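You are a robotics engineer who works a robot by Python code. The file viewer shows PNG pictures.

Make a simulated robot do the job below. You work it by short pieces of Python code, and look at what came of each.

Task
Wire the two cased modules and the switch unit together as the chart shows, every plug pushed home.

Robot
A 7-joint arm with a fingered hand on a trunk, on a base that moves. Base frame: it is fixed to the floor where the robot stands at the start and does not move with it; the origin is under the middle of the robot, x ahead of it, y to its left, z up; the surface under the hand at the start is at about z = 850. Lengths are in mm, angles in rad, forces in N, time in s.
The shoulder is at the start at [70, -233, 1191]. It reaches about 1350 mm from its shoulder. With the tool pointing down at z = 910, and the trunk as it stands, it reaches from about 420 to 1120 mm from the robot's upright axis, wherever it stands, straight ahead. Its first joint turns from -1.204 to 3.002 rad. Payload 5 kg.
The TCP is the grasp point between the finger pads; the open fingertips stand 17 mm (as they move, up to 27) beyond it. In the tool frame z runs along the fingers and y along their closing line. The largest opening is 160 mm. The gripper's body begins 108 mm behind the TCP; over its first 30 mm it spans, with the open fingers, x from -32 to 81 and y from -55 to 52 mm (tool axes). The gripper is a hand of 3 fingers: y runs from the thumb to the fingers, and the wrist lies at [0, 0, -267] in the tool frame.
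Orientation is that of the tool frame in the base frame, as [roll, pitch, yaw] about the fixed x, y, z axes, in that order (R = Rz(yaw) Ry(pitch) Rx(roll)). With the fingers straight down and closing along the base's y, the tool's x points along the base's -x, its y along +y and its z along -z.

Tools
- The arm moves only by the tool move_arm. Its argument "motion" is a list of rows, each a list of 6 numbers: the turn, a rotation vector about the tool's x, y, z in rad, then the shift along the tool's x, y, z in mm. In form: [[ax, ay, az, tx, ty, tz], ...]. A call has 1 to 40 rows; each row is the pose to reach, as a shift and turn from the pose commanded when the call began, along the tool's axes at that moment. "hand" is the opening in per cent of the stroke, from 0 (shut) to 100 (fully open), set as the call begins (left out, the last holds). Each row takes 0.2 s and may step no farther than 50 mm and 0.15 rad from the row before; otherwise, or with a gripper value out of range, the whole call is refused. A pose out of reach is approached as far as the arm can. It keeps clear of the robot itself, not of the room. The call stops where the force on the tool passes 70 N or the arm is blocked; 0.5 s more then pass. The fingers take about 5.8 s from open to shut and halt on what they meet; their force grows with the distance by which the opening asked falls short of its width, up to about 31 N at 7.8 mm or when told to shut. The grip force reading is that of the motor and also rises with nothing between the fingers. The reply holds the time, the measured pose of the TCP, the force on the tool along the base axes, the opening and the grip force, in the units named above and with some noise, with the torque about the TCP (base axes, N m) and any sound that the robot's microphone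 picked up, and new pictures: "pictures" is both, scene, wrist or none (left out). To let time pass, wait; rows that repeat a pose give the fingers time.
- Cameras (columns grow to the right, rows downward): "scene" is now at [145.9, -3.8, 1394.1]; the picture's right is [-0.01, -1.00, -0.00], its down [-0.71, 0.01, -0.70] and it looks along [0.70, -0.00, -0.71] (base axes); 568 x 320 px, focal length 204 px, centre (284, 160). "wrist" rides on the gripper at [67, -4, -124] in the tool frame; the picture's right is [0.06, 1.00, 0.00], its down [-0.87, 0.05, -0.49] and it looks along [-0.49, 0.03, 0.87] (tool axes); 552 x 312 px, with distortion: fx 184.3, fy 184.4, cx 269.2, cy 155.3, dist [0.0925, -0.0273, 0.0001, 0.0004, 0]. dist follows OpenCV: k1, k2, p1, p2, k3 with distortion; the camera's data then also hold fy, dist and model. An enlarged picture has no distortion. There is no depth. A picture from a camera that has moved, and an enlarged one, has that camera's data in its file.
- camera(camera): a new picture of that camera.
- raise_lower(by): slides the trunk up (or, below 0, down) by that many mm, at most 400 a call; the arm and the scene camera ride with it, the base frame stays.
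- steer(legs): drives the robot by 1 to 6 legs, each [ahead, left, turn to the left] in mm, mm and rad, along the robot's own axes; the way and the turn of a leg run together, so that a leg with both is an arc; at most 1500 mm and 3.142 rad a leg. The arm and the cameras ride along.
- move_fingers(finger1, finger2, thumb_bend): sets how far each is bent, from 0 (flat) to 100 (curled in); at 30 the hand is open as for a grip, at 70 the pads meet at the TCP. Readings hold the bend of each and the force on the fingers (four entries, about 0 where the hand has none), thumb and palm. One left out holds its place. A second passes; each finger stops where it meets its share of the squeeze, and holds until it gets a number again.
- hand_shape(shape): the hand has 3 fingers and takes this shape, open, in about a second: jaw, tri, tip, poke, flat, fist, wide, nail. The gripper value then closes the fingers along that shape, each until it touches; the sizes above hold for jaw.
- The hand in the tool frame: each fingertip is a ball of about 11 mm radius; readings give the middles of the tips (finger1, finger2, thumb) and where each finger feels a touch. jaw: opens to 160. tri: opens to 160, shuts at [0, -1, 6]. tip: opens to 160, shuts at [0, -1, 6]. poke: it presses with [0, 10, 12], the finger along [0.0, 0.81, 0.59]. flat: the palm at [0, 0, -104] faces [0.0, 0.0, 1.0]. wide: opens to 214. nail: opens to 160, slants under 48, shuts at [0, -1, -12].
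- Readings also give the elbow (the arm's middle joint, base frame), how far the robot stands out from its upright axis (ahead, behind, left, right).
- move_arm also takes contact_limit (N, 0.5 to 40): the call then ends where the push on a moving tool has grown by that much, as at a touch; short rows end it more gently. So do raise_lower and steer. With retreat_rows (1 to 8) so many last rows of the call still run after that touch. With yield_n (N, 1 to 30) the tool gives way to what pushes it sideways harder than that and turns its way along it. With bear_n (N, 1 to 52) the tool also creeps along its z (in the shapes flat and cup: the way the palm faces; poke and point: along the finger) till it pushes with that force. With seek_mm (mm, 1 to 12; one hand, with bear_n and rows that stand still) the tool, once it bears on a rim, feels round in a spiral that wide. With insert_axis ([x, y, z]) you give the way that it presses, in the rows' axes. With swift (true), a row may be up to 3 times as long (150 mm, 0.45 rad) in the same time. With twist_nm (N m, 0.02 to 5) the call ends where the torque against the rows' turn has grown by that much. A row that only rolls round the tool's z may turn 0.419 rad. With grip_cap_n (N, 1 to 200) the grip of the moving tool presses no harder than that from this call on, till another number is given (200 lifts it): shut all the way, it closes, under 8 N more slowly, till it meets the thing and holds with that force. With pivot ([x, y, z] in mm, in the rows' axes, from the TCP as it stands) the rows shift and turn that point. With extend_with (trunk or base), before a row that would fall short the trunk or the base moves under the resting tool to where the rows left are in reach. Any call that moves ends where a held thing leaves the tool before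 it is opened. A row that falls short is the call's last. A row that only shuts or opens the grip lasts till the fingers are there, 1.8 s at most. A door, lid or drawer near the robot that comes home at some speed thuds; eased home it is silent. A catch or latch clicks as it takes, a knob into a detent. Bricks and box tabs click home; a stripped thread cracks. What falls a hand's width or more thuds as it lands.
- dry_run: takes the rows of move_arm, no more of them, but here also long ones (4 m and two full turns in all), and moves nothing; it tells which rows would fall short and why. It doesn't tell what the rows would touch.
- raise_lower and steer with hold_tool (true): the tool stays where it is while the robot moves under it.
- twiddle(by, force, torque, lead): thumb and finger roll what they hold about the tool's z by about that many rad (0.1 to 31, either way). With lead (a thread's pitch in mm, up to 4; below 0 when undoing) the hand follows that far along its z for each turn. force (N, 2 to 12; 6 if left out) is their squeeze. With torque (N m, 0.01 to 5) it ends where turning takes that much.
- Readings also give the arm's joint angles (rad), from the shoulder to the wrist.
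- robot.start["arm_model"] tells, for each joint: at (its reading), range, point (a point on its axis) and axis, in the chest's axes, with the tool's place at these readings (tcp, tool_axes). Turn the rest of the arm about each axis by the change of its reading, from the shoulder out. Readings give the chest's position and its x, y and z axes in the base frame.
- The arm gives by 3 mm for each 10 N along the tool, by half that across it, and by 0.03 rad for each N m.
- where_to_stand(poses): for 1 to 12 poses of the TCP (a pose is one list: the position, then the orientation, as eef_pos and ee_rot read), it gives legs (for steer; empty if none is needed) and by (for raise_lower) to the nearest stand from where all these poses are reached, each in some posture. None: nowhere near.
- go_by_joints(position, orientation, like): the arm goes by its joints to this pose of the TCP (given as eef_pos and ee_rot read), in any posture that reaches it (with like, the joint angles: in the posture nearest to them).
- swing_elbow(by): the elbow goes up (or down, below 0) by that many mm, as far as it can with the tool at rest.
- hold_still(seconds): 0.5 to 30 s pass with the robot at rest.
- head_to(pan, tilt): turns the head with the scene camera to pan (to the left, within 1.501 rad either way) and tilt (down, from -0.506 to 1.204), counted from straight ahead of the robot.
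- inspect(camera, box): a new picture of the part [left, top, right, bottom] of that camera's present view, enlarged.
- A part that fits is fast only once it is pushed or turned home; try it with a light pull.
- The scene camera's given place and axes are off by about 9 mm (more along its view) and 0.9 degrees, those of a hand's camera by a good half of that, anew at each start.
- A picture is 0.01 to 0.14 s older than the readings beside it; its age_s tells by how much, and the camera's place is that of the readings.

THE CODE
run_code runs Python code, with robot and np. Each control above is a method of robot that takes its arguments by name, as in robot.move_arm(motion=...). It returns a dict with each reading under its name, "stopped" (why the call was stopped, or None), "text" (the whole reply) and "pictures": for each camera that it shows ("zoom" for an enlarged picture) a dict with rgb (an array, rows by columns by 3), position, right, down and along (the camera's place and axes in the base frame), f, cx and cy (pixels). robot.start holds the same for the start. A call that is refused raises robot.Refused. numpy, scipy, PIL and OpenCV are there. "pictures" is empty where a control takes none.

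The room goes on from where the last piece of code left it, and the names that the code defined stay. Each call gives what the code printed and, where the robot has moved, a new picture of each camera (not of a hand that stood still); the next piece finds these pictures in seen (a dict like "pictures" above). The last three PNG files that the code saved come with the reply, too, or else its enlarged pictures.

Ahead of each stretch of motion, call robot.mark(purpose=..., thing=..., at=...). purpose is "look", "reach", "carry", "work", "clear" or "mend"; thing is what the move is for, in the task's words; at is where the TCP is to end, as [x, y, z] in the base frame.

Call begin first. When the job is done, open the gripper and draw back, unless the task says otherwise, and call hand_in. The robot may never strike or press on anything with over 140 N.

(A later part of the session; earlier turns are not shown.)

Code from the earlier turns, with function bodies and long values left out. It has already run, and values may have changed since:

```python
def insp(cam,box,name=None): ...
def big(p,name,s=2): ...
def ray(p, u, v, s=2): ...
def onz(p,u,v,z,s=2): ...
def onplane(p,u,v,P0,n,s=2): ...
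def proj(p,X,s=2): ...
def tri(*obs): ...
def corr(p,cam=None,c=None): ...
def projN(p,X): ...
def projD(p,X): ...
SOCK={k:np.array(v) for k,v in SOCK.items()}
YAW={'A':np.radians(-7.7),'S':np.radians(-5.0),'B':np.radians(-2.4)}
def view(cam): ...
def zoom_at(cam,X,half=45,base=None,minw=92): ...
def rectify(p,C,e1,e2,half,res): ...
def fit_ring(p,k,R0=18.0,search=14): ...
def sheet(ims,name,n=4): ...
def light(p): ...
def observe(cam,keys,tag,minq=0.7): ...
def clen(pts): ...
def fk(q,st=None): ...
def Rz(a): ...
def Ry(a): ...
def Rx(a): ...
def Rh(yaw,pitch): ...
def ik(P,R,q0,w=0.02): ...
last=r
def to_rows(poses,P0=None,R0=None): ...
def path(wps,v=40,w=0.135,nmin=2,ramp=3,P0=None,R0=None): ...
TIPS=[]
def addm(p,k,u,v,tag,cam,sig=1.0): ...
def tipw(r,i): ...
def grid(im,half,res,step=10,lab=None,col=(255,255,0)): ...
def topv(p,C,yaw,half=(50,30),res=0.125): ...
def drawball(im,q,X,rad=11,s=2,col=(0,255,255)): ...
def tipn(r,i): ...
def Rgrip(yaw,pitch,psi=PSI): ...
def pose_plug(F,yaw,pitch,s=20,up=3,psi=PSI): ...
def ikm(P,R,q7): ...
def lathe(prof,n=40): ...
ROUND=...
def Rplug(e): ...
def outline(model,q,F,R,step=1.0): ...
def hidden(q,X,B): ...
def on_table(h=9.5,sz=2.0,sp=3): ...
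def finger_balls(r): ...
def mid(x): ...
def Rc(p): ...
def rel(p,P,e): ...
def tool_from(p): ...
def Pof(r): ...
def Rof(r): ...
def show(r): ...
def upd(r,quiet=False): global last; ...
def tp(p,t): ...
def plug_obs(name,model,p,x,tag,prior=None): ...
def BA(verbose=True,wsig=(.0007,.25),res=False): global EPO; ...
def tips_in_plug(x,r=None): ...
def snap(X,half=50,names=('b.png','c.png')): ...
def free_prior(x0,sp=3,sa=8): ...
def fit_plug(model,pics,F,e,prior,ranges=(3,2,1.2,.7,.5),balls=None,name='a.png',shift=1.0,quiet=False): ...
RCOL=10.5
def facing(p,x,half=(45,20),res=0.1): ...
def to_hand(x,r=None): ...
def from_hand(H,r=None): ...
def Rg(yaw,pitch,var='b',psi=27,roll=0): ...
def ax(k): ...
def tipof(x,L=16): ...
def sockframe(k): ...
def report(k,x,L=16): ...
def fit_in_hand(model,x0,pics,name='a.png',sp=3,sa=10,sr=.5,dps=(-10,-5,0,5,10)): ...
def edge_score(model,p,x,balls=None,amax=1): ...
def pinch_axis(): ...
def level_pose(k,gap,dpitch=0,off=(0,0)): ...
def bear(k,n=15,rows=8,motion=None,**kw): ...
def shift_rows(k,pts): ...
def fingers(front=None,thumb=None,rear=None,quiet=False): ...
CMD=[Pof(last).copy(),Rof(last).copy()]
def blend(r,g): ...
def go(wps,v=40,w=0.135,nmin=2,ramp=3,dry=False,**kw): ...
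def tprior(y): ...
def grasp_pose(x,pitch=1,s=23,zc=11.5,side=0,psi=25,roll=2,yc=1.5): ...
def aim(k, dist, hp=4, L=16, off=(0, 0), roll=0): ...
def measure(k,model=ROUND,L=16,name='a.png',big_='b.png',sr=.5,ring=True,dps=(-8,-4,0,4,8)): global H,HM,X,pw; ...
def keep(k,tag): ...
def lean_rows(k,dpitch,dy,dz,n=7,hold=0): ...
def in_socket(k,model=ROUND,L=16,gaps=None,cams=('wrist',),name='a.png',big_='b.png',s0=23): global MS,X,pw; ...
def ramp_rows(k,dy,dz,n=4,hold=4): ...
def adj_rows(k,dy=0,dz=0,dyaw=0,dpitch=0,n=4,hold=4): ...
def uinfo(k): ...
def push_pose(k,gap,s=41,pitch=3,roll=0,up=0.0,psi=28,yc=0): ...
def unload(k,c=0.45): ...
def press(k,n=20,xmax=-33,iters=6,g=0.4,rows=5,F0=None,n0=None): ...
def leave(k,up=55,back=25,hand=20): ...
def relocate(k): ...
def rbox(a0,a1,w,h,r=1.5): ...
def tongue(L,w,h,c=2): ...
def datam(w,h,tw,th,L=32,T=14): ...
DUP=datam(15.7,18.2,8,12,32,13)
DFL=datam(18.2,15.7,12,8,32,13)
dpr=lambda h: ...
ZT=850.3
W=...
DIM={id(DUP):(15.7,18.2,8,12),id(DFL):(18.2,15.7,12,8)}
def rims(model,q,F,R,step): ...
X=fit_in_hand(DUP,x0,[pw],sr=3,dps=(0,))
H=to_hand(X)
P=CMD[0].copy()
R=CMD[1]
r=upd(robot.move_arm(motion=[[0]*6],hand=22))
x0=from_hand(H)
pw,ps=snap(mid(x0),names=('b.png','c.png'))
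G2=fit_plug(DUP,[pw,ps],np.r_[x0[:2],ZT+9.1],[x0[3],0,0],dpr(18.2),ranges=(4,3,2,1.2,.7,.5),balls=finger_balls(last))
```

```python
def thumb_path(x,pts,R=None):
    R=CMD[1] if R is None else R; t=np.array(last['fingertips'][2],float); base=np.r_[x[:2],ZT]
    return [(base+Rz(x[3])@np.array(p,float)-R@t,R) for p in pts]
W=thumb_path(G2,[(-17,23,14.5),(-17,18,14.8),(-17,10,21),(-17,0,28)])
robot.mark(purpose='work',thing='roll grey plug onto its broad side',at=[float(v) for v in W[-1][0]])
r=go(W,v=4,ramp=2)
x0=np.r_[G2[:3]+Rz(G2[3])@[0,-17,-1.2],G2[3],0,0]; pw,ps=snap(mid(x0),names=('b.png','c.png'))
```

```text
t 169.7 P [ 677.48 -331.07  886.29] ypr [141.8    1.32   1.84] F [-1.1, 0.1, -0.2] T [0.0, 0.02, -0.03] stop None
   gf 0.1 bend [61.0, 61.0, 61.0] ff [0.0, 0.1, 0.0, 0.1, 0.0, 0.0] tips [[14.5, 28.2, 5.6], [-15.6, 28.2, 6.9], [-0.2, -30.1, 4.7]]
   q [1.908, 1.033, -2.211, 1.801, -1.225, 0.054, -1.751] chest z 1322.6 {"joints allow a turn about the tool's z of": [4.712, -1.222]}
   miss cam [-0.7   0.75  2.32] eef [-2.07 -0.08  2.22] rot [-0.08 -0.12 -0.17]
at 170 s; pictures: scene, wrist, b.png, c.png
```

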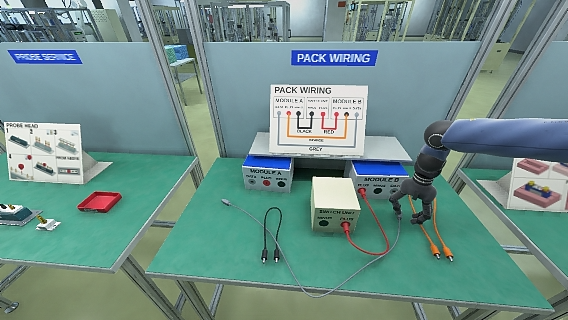

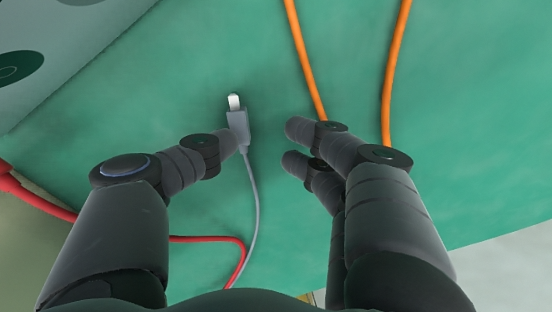

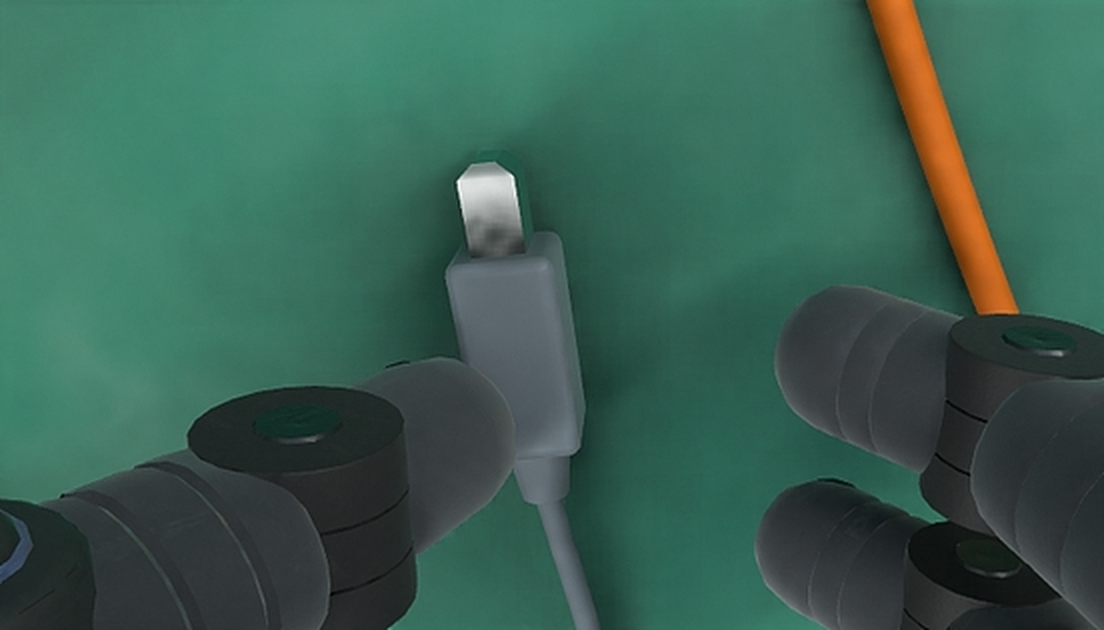

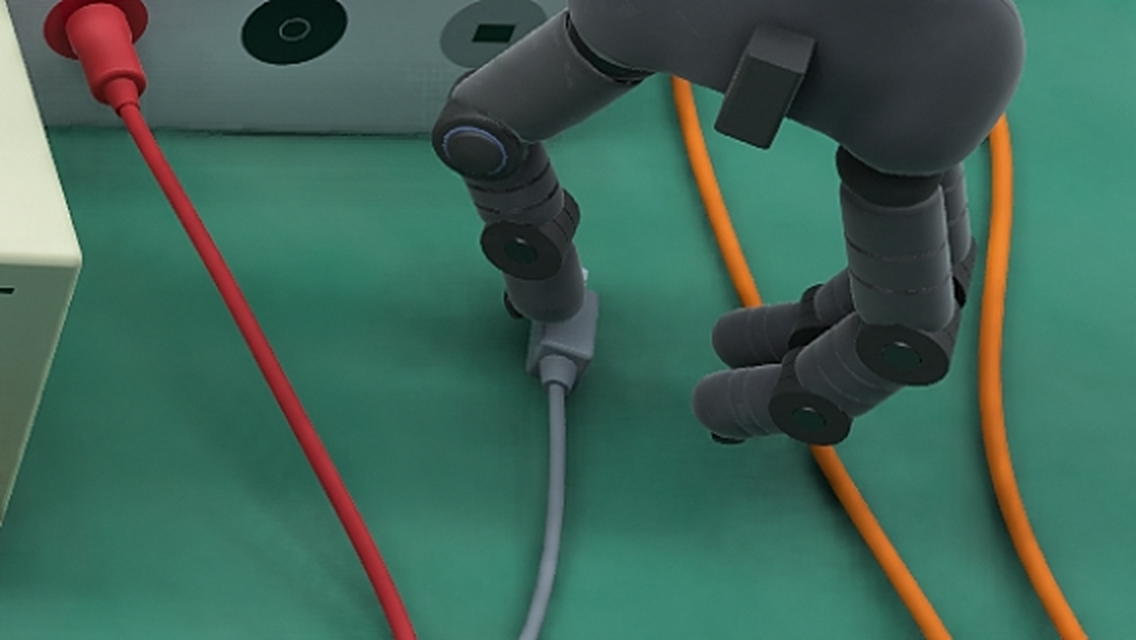

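```python
G2=fit_plug(DUP,[pw,ps],np.r_[G2[:3]+[-5,-12,0]],[-28,0,0],dpr(18.2),ranges=(5,4,3,3,2,1.2,.7,.5),balls=finger_balls(last)); print(tips_in_plug(G2))
def rolled(k,var,roll,pitch,back=40):
    R=Rg(np.degrees(YAW[k[0]]),pitch,var,29,roll); return SOCK[k]-ax(k)*back-R@np.array([7.5 if var=='b' else -7.5,7,9]),R
for roll in (60,72):
  for pit in (0,15):
    P,R=rolled('Bd','b',roll,pit); q,m,j,e=ikm(P,R,-1.7); print('B',roll,pit,q,'%.2f j%d %.2f'%(m,j,e),fk(q)[2][3],fk(q)[2][4],fk(q)[2][5])
P,R=rolled('Bd','b',72,0); go([(CMD[0]+[0,0,40],CMD[1]),(P,R)],dry=True)
for sh in (0,200,350):
  for var,q7 in (('a',1.5),):
    for roll in (-60,-72):
        P,R=rolled('Ad',var,roll,0); q,m,j,e=ikm(P-[0,sh,0],R,q7); print('A',sh,var,roll,q,'%.2f j%d %.2f'%(m,j,e))
```

```text
plug F [ 709.   -327.53  859.58] ypr [-29.37   1.15   0.39] sd [0.12 0.15 0.53 0.22 0.69 0.44] shift [-0.12 -0.23] cost 8.4
[[-15.21 -48.82  22.67]
 [-44.96 -44.24  21.27]
 [-20.78  11.04  21.47]]
B 60 0 [ 1.47  1.14 -1.84  1.26 -0.87  1.08 -2.23] 0.60 j5 0.00 [ 304.84 -563.   1284.83] [ 705.16 -555.72 1139.76] [ 737.63 -557.34 1051.37]
B 60 15 [ 1.18  1.31 -1.5   1.49 -0.58  0.81 -2.  ] 0.88 j5 0.00 [ 207.6  -600.98 1253.22] [ 609.96 -560.57 1119.71] [ 666.86 -545.13 1046.27]
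B 72 0 [ 1.38  1.13 -1.83  1.18 -0.64  1.3  -2.12] 0.70 j6 0.00 [ 304.25 -560.59 1258.36] [ 691.51 -579.76 1082.25] [ 736.43 -582.63  999.52]
B 72 15 [ 1.05  1.29 -1.45  1.41 -0.36  1.   -1.86] 1.01 j6 0.00 [ 206.93 -597.37 1228.37] [ 598.14 -581.73 1060.84] [ 665.7  -569.55  996.37]
14 every row is in reach
A 0 a -60 [ 1.83 -0.4  -2.46  1.08 -1.47  0.48  0.81] 0.00 j2 15.22
A 0 a -72 [ 1.84 -0.4  -2.49  1.14 -1.47  0.45  0.81] 0.00 j2 20.51
A 200 a -60 [ 1.85 -0.29 -2.57  1.24 -1.47  0.43  0.8 ] 0.00 j5 9.27
A 200 a -72 [ 1.87 -0.3  -2.57  1.31 -1.47  0.38  0.83] 0.00 j5 14.74
A 350 a -60 [ 1.85 -0.09 -2.57  1.35 -1.47  0.28  0.77] 0.00 j5 7.80
A 350 a -72 [ 1.86 -0.09 -2.57  1.4  -1.47  0.22  0.8 ] 0.00 j5 13.48
at 170 s; pictures: scene, wrist, a.png
```

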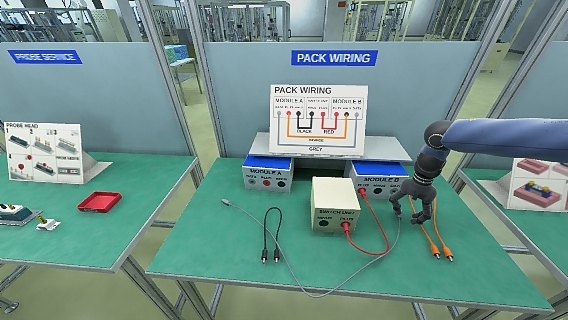

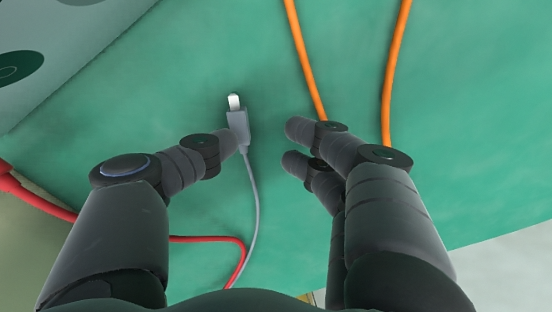

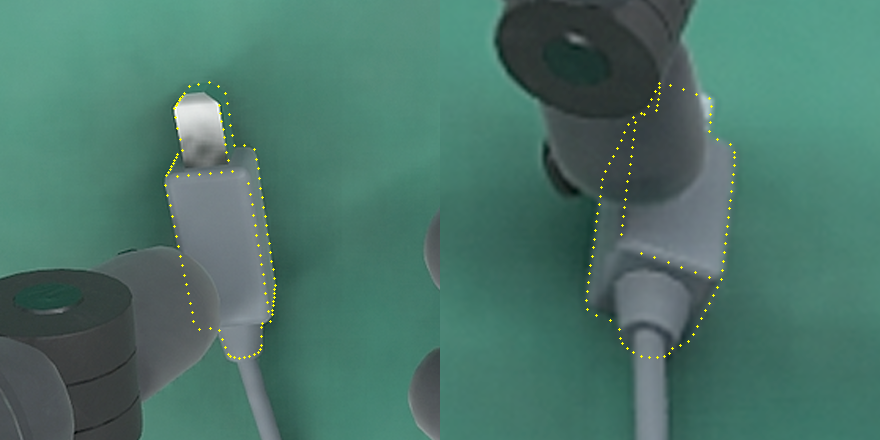

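```python
robot.mark(purpose='work',thing='roll grey plug onto its broad side',at=[float(v) for v in thumb_path(G2,[(-16,-26,27)])[0][0]])
W=thumb_path(G2,[(-16,-2,31),(-16,-3,28),(-16,-3,23)])
r=go(W,v=3,ramp=2,contact_limit=2)
print(tips_in_plug(G2))
```

```text
t 171.8 P [ 675.71 -346.18  887.96] ypr [141.84   1.26   1.87] F [-0.4, 0.0, -0.3] T [0.03, 0.03, 0.02] stop stopped in row 8: the force on the tool changed by as much as was asked; the commanded pose now lies on the row's line, as far along as the tool got
   gf 0.0 bend [61.0, 61.0, 61.0] ff [0.0, 0.1, 0.0, 0.1, 0.2, 0.0] tips [[14.5, 28.2, 5.6], [-15.6, 28.2, 6.9], [-0.2, -30.1, 4.7]]
   q [1.909, 1.051, -2.211, 1.791, -1.23, 0.056, -1.778] chest z 1323.6 {"joints allow a turn about the tool's z of": [4.712, -1.222], 'stopped in row 8': "the force on the tool changed by as much as was asked; the commanded pose now lies on the row's line, as far along as the tool got"}
   miss cam [ 0.52 -0.28  8.99] eef [-0.29  0.41  8.23] rot [-0.05 -0.03 -0.09]
[[ -9.29 -62.85  24.22]
 [-39.04 -58.3   22.85]
 [-14.9   -2.99  23.  ]]
at 172 s; pictures: scene, wrist
```

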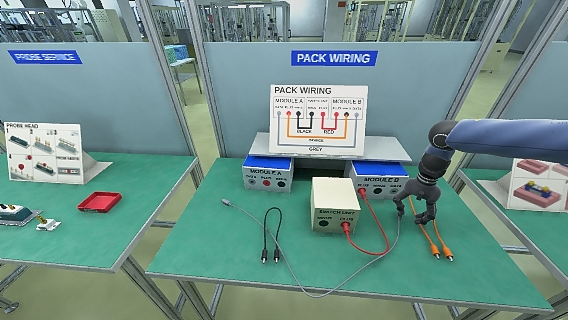

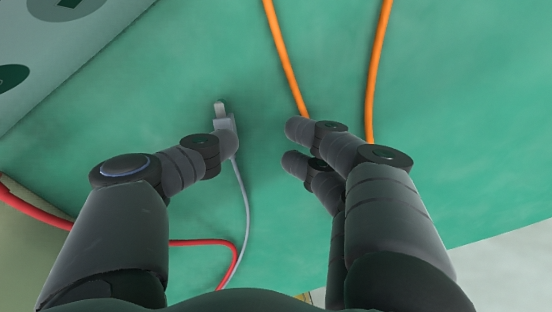

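```python
import inspect as _i
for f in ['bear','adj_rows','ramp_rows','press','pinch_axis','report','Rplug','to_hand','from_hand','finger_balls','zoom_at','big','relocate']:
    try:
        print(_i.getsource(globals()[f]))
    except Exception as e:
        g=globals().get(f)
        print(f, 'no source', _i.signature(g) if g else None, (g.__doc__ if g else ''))
print(DUP,DFL,ROUND)
pw,ps=snap(mid(G2),55)
print(tips_in_plug(G2))
```

```text
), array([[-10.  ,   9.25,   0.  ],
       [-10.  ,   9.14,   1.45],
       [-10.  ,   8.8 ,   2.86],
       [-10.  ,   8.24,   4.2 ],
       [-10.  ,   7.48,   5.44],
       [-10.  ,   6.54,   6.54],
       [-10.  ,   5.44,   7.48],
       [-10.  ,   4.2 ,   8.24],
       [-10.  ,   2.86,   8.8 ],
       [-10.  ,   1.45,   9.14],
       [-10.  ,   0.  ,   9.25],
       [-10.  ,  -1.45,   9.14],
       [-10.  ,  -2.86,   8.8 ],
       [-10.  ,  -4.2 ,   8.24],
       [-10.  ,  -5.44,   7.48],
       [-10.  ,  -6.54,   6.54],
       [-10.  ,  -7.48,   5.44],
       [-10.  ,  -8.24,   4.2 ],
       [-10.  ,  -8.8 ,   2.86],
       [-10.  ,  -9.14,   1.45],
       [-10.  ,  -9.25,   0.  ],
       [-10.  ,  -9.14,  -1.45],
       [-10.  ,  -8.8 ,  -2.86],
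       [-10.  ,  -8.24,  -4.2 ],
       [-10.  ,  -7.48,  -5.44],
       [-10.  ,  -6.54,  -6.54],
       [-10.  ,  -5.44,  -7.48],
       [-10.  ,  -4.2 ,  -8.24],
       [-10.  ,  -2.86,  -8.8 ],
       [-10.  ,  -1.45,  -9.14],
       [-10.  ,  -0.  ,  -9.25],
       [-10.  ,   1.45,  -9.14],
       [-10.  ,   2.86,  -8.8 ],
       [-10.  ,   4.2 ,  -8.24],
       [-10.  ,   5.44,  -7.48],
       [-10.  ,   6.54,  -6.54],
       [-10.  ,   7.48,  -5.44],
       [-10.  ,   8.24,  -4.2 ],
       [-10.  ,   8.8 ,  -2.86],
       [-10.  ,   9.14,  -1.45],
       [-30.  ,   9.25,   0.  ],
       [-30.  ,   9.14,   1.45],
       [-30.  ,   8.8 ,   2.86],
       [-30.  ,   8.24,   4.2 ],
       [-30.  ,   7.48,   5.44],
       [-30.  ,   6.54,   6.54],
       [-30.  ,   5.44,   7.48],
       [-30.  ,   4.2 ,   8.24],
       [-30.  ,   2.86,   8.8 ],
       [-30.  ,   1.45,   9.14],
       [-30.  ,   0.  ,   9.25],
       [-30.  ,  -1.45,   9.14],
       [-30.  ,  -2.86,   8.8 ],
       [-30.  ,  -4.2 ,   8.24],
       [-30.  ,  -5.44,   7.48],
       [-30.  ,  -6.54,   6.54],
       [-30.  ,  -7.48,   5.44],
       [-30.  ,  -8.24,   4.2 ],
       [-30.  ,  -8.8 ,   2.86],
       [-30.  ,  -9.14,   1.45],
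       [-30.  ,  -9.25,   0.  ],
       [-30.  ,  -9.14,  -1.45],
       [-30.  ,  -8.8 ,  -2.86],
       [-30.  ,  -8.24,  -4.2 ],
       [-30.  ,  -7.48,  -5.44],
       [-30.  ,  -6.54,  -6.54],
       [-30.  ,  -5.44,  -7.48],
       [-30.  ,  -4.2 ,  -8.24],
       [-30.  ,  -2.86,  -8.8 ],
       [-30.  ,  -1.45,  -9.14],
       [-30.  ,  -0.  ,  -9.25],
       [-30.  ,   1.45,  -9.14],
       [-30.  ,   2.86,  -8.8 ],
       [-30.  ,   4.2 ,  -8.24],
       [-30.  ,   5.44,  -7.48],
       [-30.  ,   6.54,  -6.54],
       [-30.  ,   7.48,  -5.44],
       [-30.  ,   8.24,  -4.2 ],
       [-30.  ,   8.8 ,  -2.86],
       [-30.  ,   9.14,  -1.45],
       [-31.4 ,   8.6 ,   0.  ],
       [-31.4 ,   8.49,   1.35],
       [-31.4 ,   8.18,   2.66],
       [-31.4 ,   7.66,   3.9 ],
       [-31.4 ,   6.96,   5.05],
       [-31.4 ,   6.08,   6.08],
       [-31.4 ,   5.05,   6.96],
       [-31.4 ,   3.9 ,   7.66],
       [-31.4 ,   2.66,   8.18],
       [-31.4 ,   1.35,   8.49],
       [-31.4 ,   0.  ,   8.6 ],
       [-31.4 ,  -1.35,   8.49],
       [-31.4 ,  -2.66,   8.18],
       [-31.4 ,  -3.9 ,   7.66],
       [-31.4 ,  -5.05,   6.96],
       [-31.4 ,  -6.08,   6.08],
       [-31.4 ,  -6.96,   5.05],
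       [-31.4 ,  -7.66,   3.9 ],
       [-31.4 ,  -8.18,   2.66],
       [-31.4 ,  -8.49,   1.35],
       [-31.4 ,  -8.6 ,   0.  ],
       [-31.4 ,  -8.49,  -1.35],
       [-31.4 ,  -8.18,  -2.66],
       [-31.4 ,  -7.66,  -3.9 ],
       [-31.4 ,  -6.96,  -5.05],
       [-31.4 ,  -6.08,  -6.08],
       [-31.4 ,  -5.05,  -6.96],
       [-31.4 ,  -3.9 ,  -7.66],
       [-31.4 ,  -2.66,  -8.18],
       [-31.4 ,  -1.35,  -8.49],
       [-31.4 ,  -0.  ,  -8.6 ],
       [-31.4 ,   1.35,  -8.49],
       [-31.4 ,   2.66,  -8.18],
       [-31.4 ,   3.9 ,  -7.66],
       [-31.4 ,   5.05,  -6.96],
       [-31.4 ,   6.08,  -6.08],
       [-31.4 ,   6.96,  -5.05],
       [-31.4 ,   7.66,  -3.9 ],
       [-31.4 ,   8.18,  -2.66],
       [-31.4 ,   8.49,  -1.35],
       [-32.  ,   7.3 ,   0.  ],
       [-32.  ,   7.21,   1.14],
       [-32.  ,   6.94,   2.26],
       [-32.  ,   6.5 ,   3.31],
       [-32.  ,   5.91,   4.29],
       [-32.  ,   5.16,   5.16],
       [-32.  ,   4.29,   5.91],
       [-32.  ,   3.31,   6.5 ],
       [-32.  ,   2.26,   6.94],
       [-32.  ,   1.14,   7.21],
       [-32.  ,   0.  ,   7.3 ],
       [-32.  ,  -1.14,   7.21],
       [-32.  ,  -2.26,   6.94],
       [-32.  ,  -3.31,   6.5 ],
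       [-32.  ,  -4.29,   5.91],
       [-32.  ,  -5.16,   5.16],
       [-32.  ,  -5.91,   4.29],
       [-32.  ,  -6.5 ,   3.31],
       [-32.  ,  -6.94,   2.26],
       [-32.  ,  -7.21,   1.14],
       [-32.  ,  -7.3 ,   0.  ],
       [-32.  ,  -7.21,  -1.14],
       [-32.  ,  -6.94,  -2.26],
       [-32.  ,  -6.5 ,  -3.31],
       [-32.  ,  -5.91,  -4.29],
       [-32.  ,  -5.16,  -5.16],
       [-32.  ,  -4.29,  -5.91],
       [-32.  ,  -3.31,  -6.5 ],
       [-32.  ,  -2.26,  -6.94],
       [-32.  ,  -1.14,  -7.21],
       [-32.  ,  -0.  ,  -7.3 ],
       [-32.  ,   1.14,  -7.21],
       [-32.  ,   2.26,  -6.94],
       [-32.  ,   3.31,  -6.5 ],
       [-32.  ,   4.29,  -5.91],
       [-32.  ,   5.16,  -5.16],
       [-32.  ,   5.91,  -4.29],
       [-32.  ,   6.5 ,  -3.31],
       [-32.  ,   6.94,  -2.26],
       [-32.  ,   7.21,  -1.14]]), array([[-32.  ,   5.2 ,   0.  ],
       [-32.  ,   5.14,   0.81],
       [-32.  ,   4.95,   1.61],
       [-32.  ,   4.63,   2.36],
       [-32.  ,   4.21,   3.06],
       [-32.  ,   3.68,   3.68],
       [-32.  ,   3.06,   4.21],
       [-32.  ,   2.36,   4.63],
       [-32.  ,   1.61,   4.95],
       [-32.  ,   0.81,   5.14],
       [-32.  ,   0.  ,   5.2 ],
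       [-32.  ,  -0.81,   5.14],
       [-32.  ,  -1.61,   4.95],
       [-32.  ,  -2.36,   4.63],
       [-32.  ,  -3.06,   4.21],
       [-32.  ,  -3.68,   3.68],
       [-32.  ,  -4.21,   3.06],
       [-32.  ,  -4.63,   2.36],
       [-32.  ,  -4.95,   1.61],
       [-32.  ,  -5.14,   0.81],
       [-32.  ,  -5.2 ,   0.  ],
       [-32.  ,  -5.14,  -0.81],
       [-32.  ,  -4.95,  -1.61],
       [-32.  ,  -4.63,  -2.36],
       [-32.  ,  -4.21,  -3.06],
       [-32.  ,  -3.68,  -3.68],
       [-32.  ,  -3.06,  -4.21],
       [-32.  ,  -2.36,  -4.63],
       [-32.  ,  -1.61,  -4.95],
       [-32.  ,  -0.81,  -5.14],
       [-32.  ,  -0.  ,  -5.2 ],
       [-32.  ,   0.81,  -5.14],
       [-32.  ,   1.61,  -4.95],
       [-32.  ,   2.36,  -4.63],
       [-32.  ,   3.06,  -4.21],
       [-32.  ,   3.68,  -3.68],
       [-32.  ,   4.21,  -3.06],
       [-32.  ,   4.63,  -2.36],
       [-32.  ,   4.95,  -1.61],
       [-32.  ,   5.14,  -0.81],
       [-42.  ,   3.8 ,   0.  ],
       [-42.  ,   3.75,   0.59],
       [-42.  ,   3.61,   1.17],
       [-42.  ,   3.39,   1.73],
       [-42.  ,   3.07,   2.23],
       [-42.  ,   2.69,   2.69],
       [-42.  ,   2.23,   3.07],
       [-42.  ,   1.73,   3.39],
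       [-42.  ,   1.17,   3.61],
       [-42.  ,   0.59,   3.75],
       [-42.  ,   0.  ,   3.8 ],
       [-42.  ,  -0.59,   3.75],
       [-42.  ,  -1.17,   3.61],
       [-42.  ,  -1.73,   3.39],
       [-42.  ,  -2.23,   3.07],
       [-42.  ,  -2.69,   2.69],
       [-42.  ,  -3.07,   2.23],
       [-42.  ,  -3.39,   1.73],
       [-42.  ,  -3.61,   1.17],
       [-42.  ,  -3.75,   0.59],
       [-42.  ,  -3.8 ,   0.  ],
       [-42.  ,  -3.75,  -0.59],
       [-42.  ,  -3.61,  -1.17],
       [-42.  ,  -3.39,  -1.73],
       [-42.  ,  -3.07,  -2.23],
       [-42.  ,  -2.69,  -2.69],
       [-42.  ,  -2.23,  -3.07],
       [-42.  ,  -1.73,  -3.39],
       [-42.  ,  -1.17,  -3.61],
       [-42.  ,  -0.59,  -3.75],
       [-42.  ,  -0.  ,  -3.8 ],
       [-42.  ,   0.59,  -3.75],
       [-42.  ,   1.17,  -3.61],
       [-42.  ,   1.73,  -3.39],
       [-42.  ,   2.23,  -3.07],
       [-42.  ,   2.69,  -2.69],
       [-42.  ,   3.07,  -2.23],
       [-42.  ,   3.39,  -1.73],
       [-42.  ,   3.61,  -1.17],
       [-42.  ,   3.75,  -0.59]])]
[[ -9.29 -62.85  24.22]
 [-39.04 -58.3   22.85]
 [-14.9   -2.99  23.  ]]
at 172 s; pictures: b.png, c.png
```

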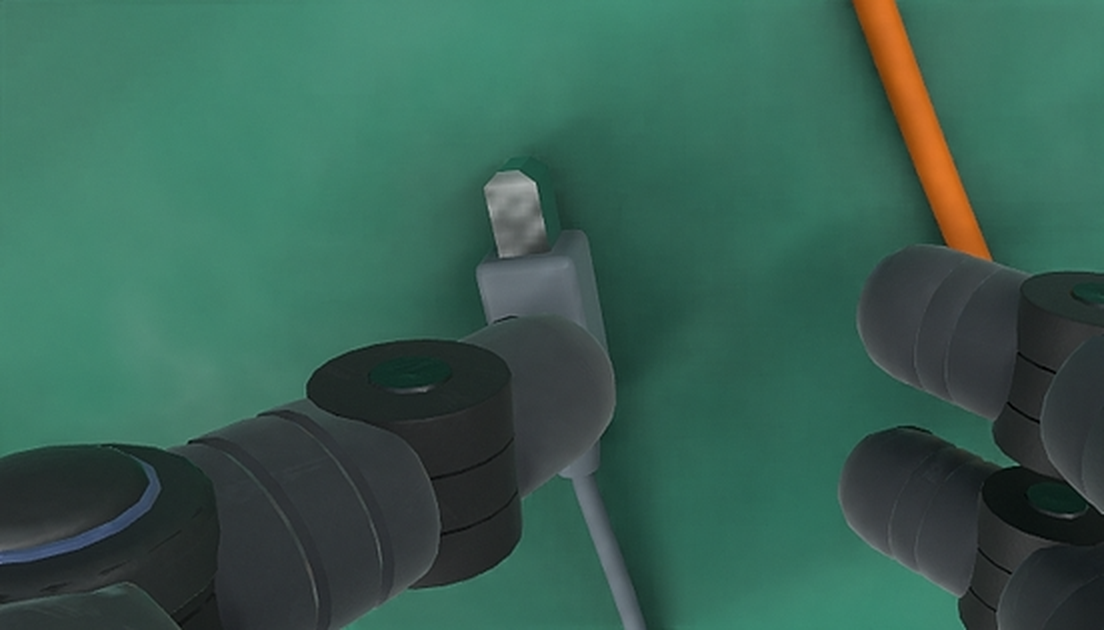

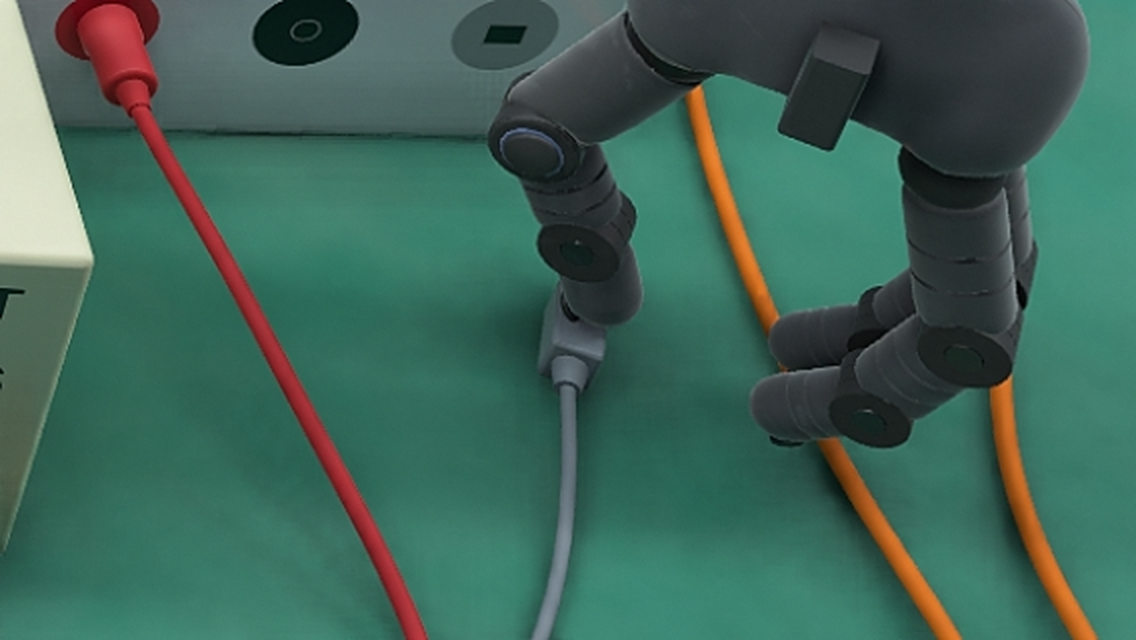

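```python
print(CMD[0],Pof(last))
```

```text
[ 675.39 -345.91  887.66] [ 675.71 -346.18  887.96]
at 172 s; pictures: none, as the robot has not moved
```

```python
Rp=Rz(G2[3])
for p,uvs in ((pw,[(505,317),(495,321),(515,317)]),(ps,[(566,312),(574,320),(562,304)])):
    for uv in uvs:
        print(uv,[ (Rp.T@(onz(corr(p),*uv,ZT+h,2)-np.r_[G2[:2],ZT])).round(1) for h in (18.5,21)])
G2n=fit_plug(DUP,[pw,ps],G2[:3],G2[3:],dpr(18.2),ranges=(2,1.2,.7,.5),balls=finger_balls(last),name='a.png')
print(tips_in_plug(G2n))
p2=zoom_at('scene',tipw(last,2)-[0,0,10],25); big(p2,'c.png')
```

```text
(505, 317) [array([-8.1,  3.2, 18.5]), array([-7.2,  2.5, 21. ])]
(495, 321) [array([-8.6,  4.9, 18.5]), array([-7.7,  4.2, 21. ])]
(515, 317) [array([-8.3,  1.6, 18.5]), array([-7.4,  1. , 21. ])]
(566, 312) [array([-16.3,   5.1,  18.5]), array([-19. ,   5.6,  21. ])]
(574, 320) [array([-18.7,   2.5,  18.5]), array([-21.4,   3. ,  21. ])]
(562, 304) [array([-13.3,   6.5,  18.5]), array([-15.9,   7.1,  21. ])]
plug F [ 708.76 -328.77  859.48] ypr [-29.63   1.45  -0.19] sd [0.14 0.2  0.57 0.31 0.95 0.52] shift [-1.35 -0.67] cost 7.4
[[ -9.27 -61.69  24.37]
 [-39.05 -57.28  23.16]
 [-15.17  -1.86  23.19]]
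at 172 s; pictures: a.png, c.png
```

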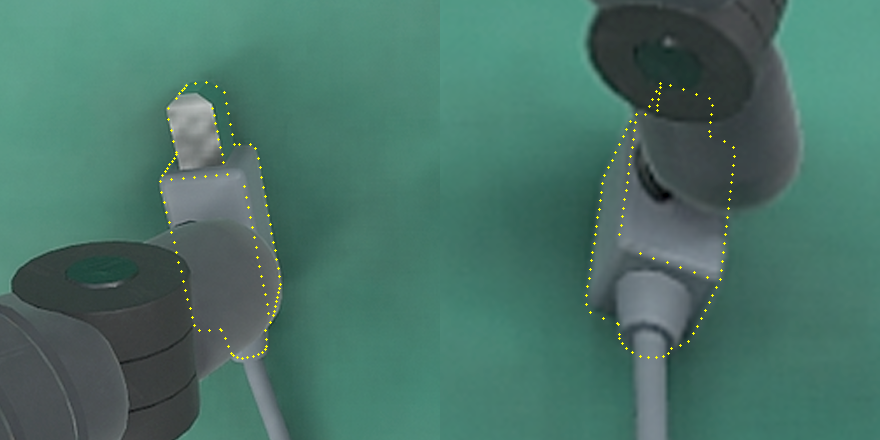

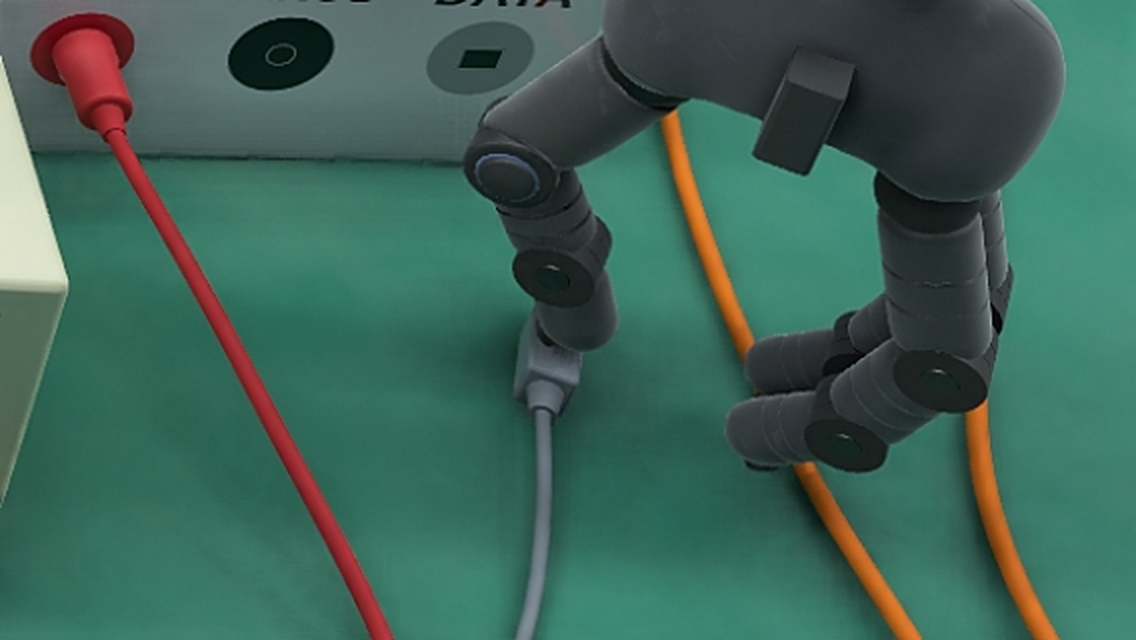

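```python
G2=np.r_[(G2[:3]*0.3+G2n[:3]*0.7),-29.5,0,0]
wp=thumb_path(G2,[(-15.5,1,34),(-16,4.6,33),(-16,4.8,27.5)])
robot.mark(purpose='work',thing='grey plug: roll it onto its broad side',at=[float(v) for v in thumb_path(G2,[(-16,27,28.5)])[0][0]])
r=go(wp,v=3.5,ramp=1,contact_limit=3)
print(tips_in_plug(G2))
pw,ps=snap(mid(G2),55)
```

```text
t 173.3 P [ 678.55 -339.92  887.6 ] ypr [141.89   1.2    1.68] F [0.2, 0.6, 1.9] T [0.06, 0.0, 0.02] stop stopped in row 5: the force on the tool changed by as much as was asked; the commanded pose now lies on the row's line, as far along as the tool got
   gf 0.0 bend [61.0, 61.0, 62.0] ff [0.0, 0.0, 0.0, 0.0, 1.9, 0.2] tips [[14.5, 28.2, 5.6], [-15.6, 28.2, 6.9], [-0.5, -29.3, 5.3]]
   q [1.904, 1.044, -2.204, 1.789, -1.23, 0.056, -1.772] chest z 1323.6 {'touch': [None, None, [-6.7, -32.1, 18.9]], "joints allow a turn about the tool's z of": [4.712, -1.222], 'stopped in row 5': "the force on the tool changed by as much as was asked; the commanded pose now lies on the row's line, as far along as the tool got"}
   miss cam [-0.29  0.    4.11] eef [-2.64  0.62  4.52] rot [ 0.19 -0.08  0.06]
[[-10.5  -55.16  23.62]
 [-40.23 -50.69  21.69]
 [-16.69   3.92  21.92]]
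at 173 s; pictures: scene, wrist, b.png, c.png
```

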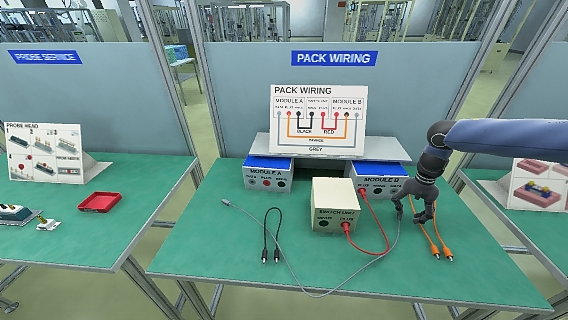

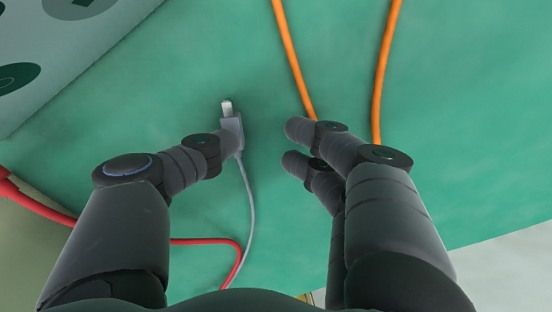

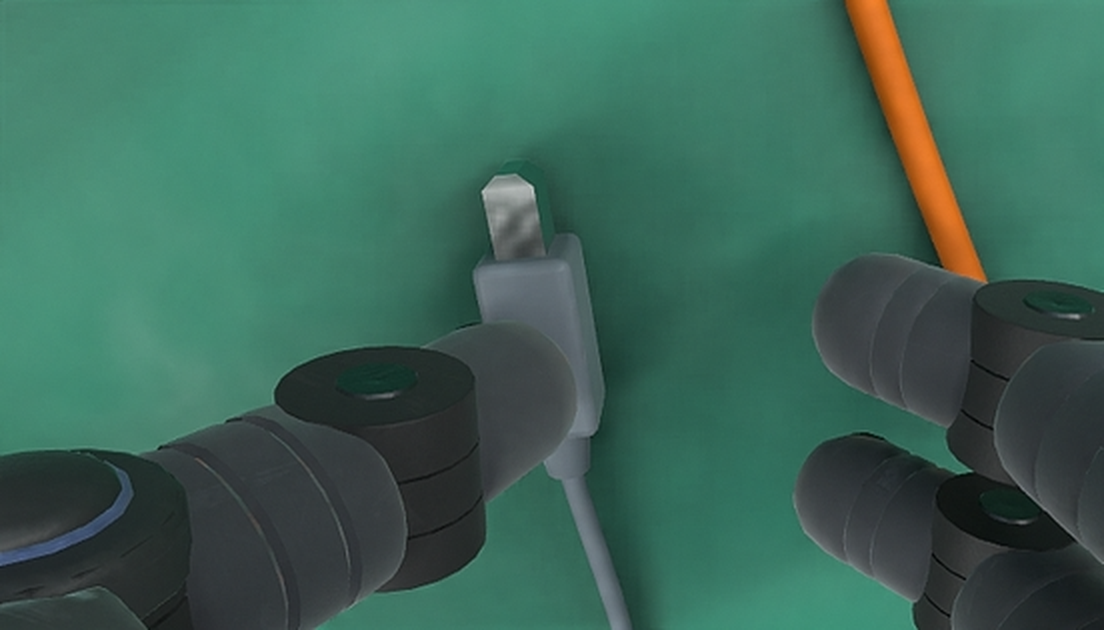

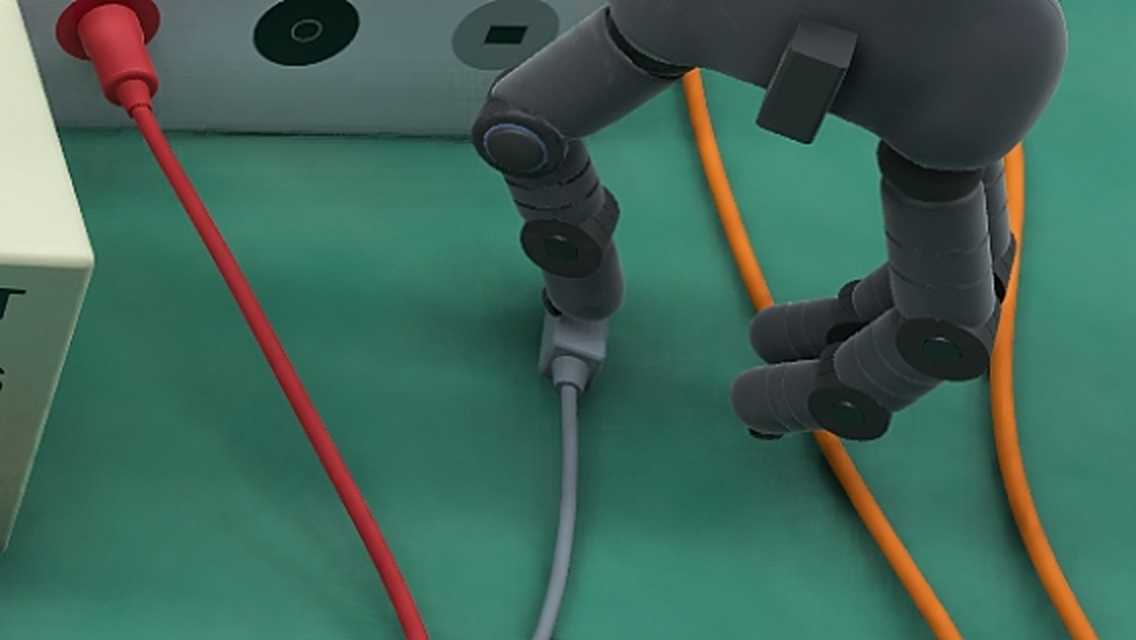

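```python
wp=thumb_path(G2,[(-16.3,6.5,30.0),(-16,10,28.9),(-16,15,28.5),(-16,23,28.2),(-16,30,27.5),(-16,34,30)])
robot.mark(purpose='work',thing='grey plug: roll it onto its broad side',at=[float(v) for v in wp[-1][0]])
r=go(wp,v=4.5,ramp=1)
print(tips_in_plug(G2))
pw,ps=snap(mid(G2)+Rz(G2[3])[:,1]*15,55)
```

```text
t 175.2 P [ 693.57 -314.02  885.95] ypr [141.88   1.28   1.91] F [-0.1, -0.2, 0.9] T [0.05, 0.04, 0.02] stop None
   gf 0.1 bend [61.0, 61.0, 61.0] ff [0.0, 0.0, 0.1, 0.0, 0.0, 0.1] tips [[14.5, 28.2, 5.6], [-15.6, 28.2, 6.9], [-0.5, -29.3, 5.3]]
   q [1.881, 0.995, -2.183, 1.775, -1.227, 0.061, -1.735] chest z 1323.7 {"joints allow a turn about the tool's z of": [4.712, -1.222]}
   miss cam [-0.4   0.06 -0.52] eef [-1.16  0.18 -0.16] rot [-0.23  0.09 -0.01]
[[-10.19 -25.24  22.11]
 [-39.92 -20.78  20.13]
 [-16.36  33.83  20.15]]
at 175 s; pictures: scene, wrist, b.png, c.png
```

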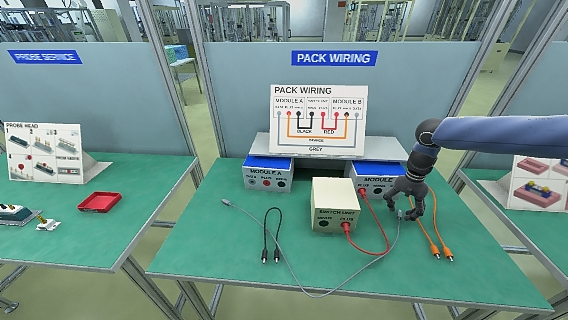

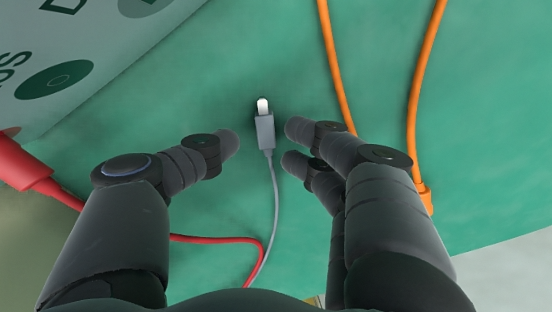

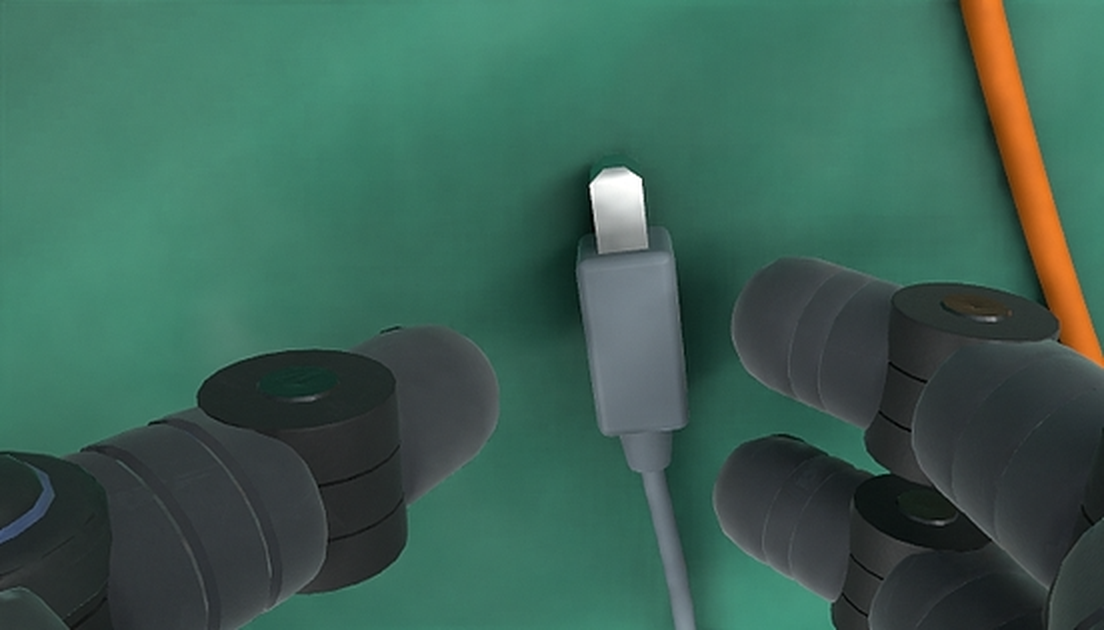

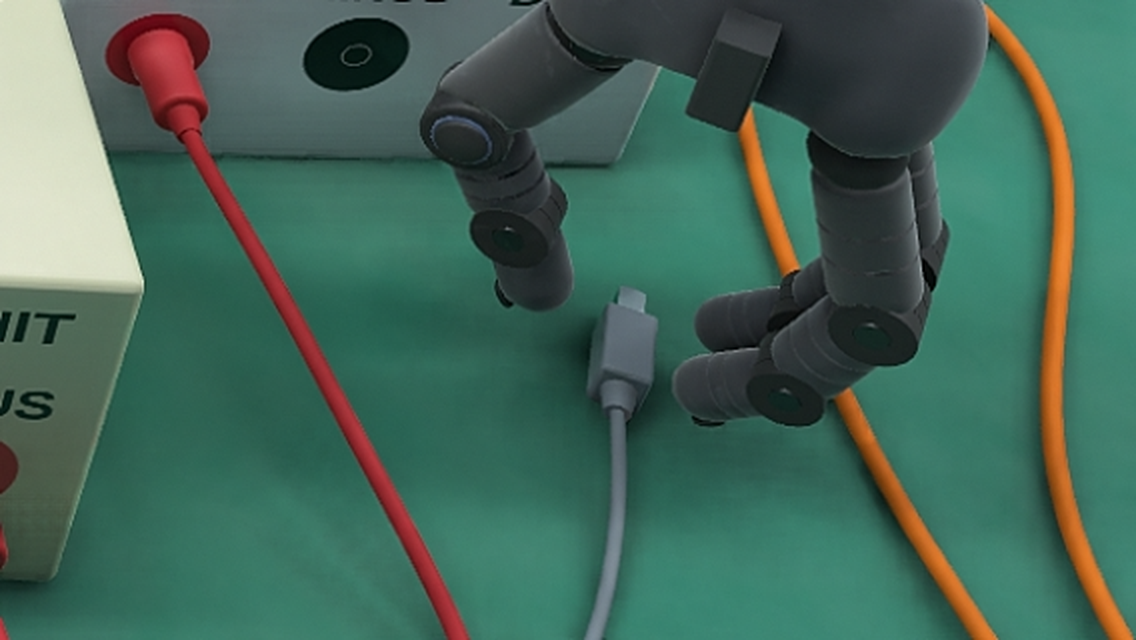

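```python
G2o=G2.copy()
G2=fit_plug(DUP,[pw,ps],G2[:3]+Rz(G2[3])[:,1]*2,G2[3:],dpr(18.2),ranges=(4,3,2,1.2,.7,.5),balls=finger_balls(last),name='a.png')
print('moved',Rz(G2o[3]).T@(G2[:3]-G2o[:3]),tips_in_plug(G2))
for t in TIPS[-60:]:
    if t[4]<1 and t[0]!='x': print(t[0],t[1],[x[1] for x in t[2]],[x[2] for x in t[2]])
```

```text
plug F [ 709.3  -327.45  859.64] ypr [-28.44   1.01  -0.2 ] sd [0.18 0.13 0.5  0.21 0.74 0.47] shift [-0.98 -0.42] cost 10.1
moved [-0.06  1.06  0.13] [[-10.22 -26.11  22.16]
 [-39.89 -21.09  20.71]
 [-15.34  33.07  20.3 ]]
fingers [65.0, 79.0, 63.0] [21.8, -7.9, -27.4] [6.0, -8.2, 4.8]
fingers [65.0, 79.0, 63.0] [21.8, -7.9, -26.3] [6.0, -8.2, 5.0]
fingers [71.0, 79.0, 67.0] [8.6, -5.6, -20.0] [4.4, -7.9, 4.6]
fingers [71.0, 78.0, 68.0] [8.6, -6.1, -17.4] [4.4, -7.2, 4.4]
fingers [66.0, 79.0, 64.0] [18.3, -7.2, -24.7] [5.7, -8.3, 4.9]
fingers [66.0, 79.0, 64.0] [18.3, -7.2, -23.7] [5.7, -8.3, 4.8]
fingers [80.0, 63.0, 64.0] [-10.1, 24.2, -23.7] [-9.2, 5.9, 4.8]
fingers [81.0, 63.0, 64.0] [-10.9, 24.2, -23.7] [-12.1, 5.9, 4.8]
fingers [81.0, 63.0, 64.0] [-10.9, 24.2, -23.7] [-12.1, 5.9, 4.8]
fingers [81.0, 62.0, 64.0] [-11.5, 26.0, -30.7] [-12.1, 5.7, 8.4]
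fingers [61.0, 62.0, 64.0] [28.7, 26.0, -30.7] [6.1, 5.7, 8.4]
tip [62.0, 62.0, 61.0] [27.0, 26.0, -28.5] [5.5, 5.7, 3.4]
fingers [59.0, 62.0, 64.0] [33.1, 26.0, -22.3] [6.7, 5.7, 3.9]
tip [60.0, 60.0, 61.0] [30.2, 30.2, -30.0] [7.0, 6.5, 4.8]
tip [60.0, 60.0, 61.0] [29.9, 30.2, -31.9] [6.3, 6.5, 5.4]
tip [60.0, 60.0, 61.0] [29.9, 30.2, -31.9] [6.3, 6.5, 5.4]
fingers [57.0, 68.0, 70.0] [36.2, 15.5, -14.5] [6.8, 6.0, 5.0]
tip [61.0, 64.0, 64.0] [29.3, 22.5, -23.9] [7.2, 6.7, 4.9]
tip [62.0, 62.0, 62.0] [25.4, 26.4, -27.7] [5.6, 5.6, 5.3]
tip [62.0, 62.0, 62.0] [25.4, 26.4, -27.7] [5.6, 5.6, 5.3]
fingers [63.0, 59.0, 65.0] [24.5, 31.6, -22.5] [5.7, 6.2, 4.8]
fingers [63.0, 59.0, 65.0] [24.5, 32.2, -21.9] [5.7, 6.5, 4.1]
tip [61.0, 61.0, 61.0] [28.2, 28.9, -30.1] [5.6, 7.3, 4.7]
tip [61.0, 61.0, 61.0] [28.2, 28.2, -30.1] [5.6, 6.9, 4.7]
tip [61.0, 61.0, 61.0] [28.2, 28.2, -30.1] [5.6, 6.9, 4.7]
tip [61.0, 61.0, 62.0] [28.2, 28.2, -29.3] [5.6, 6.9, 5.3]
tip [61.0, 61.0, 61.0] [28.2, 28.2, -29.3] [5.6, 6.9, 5.3]
at 175 s; pictures: a.png
```

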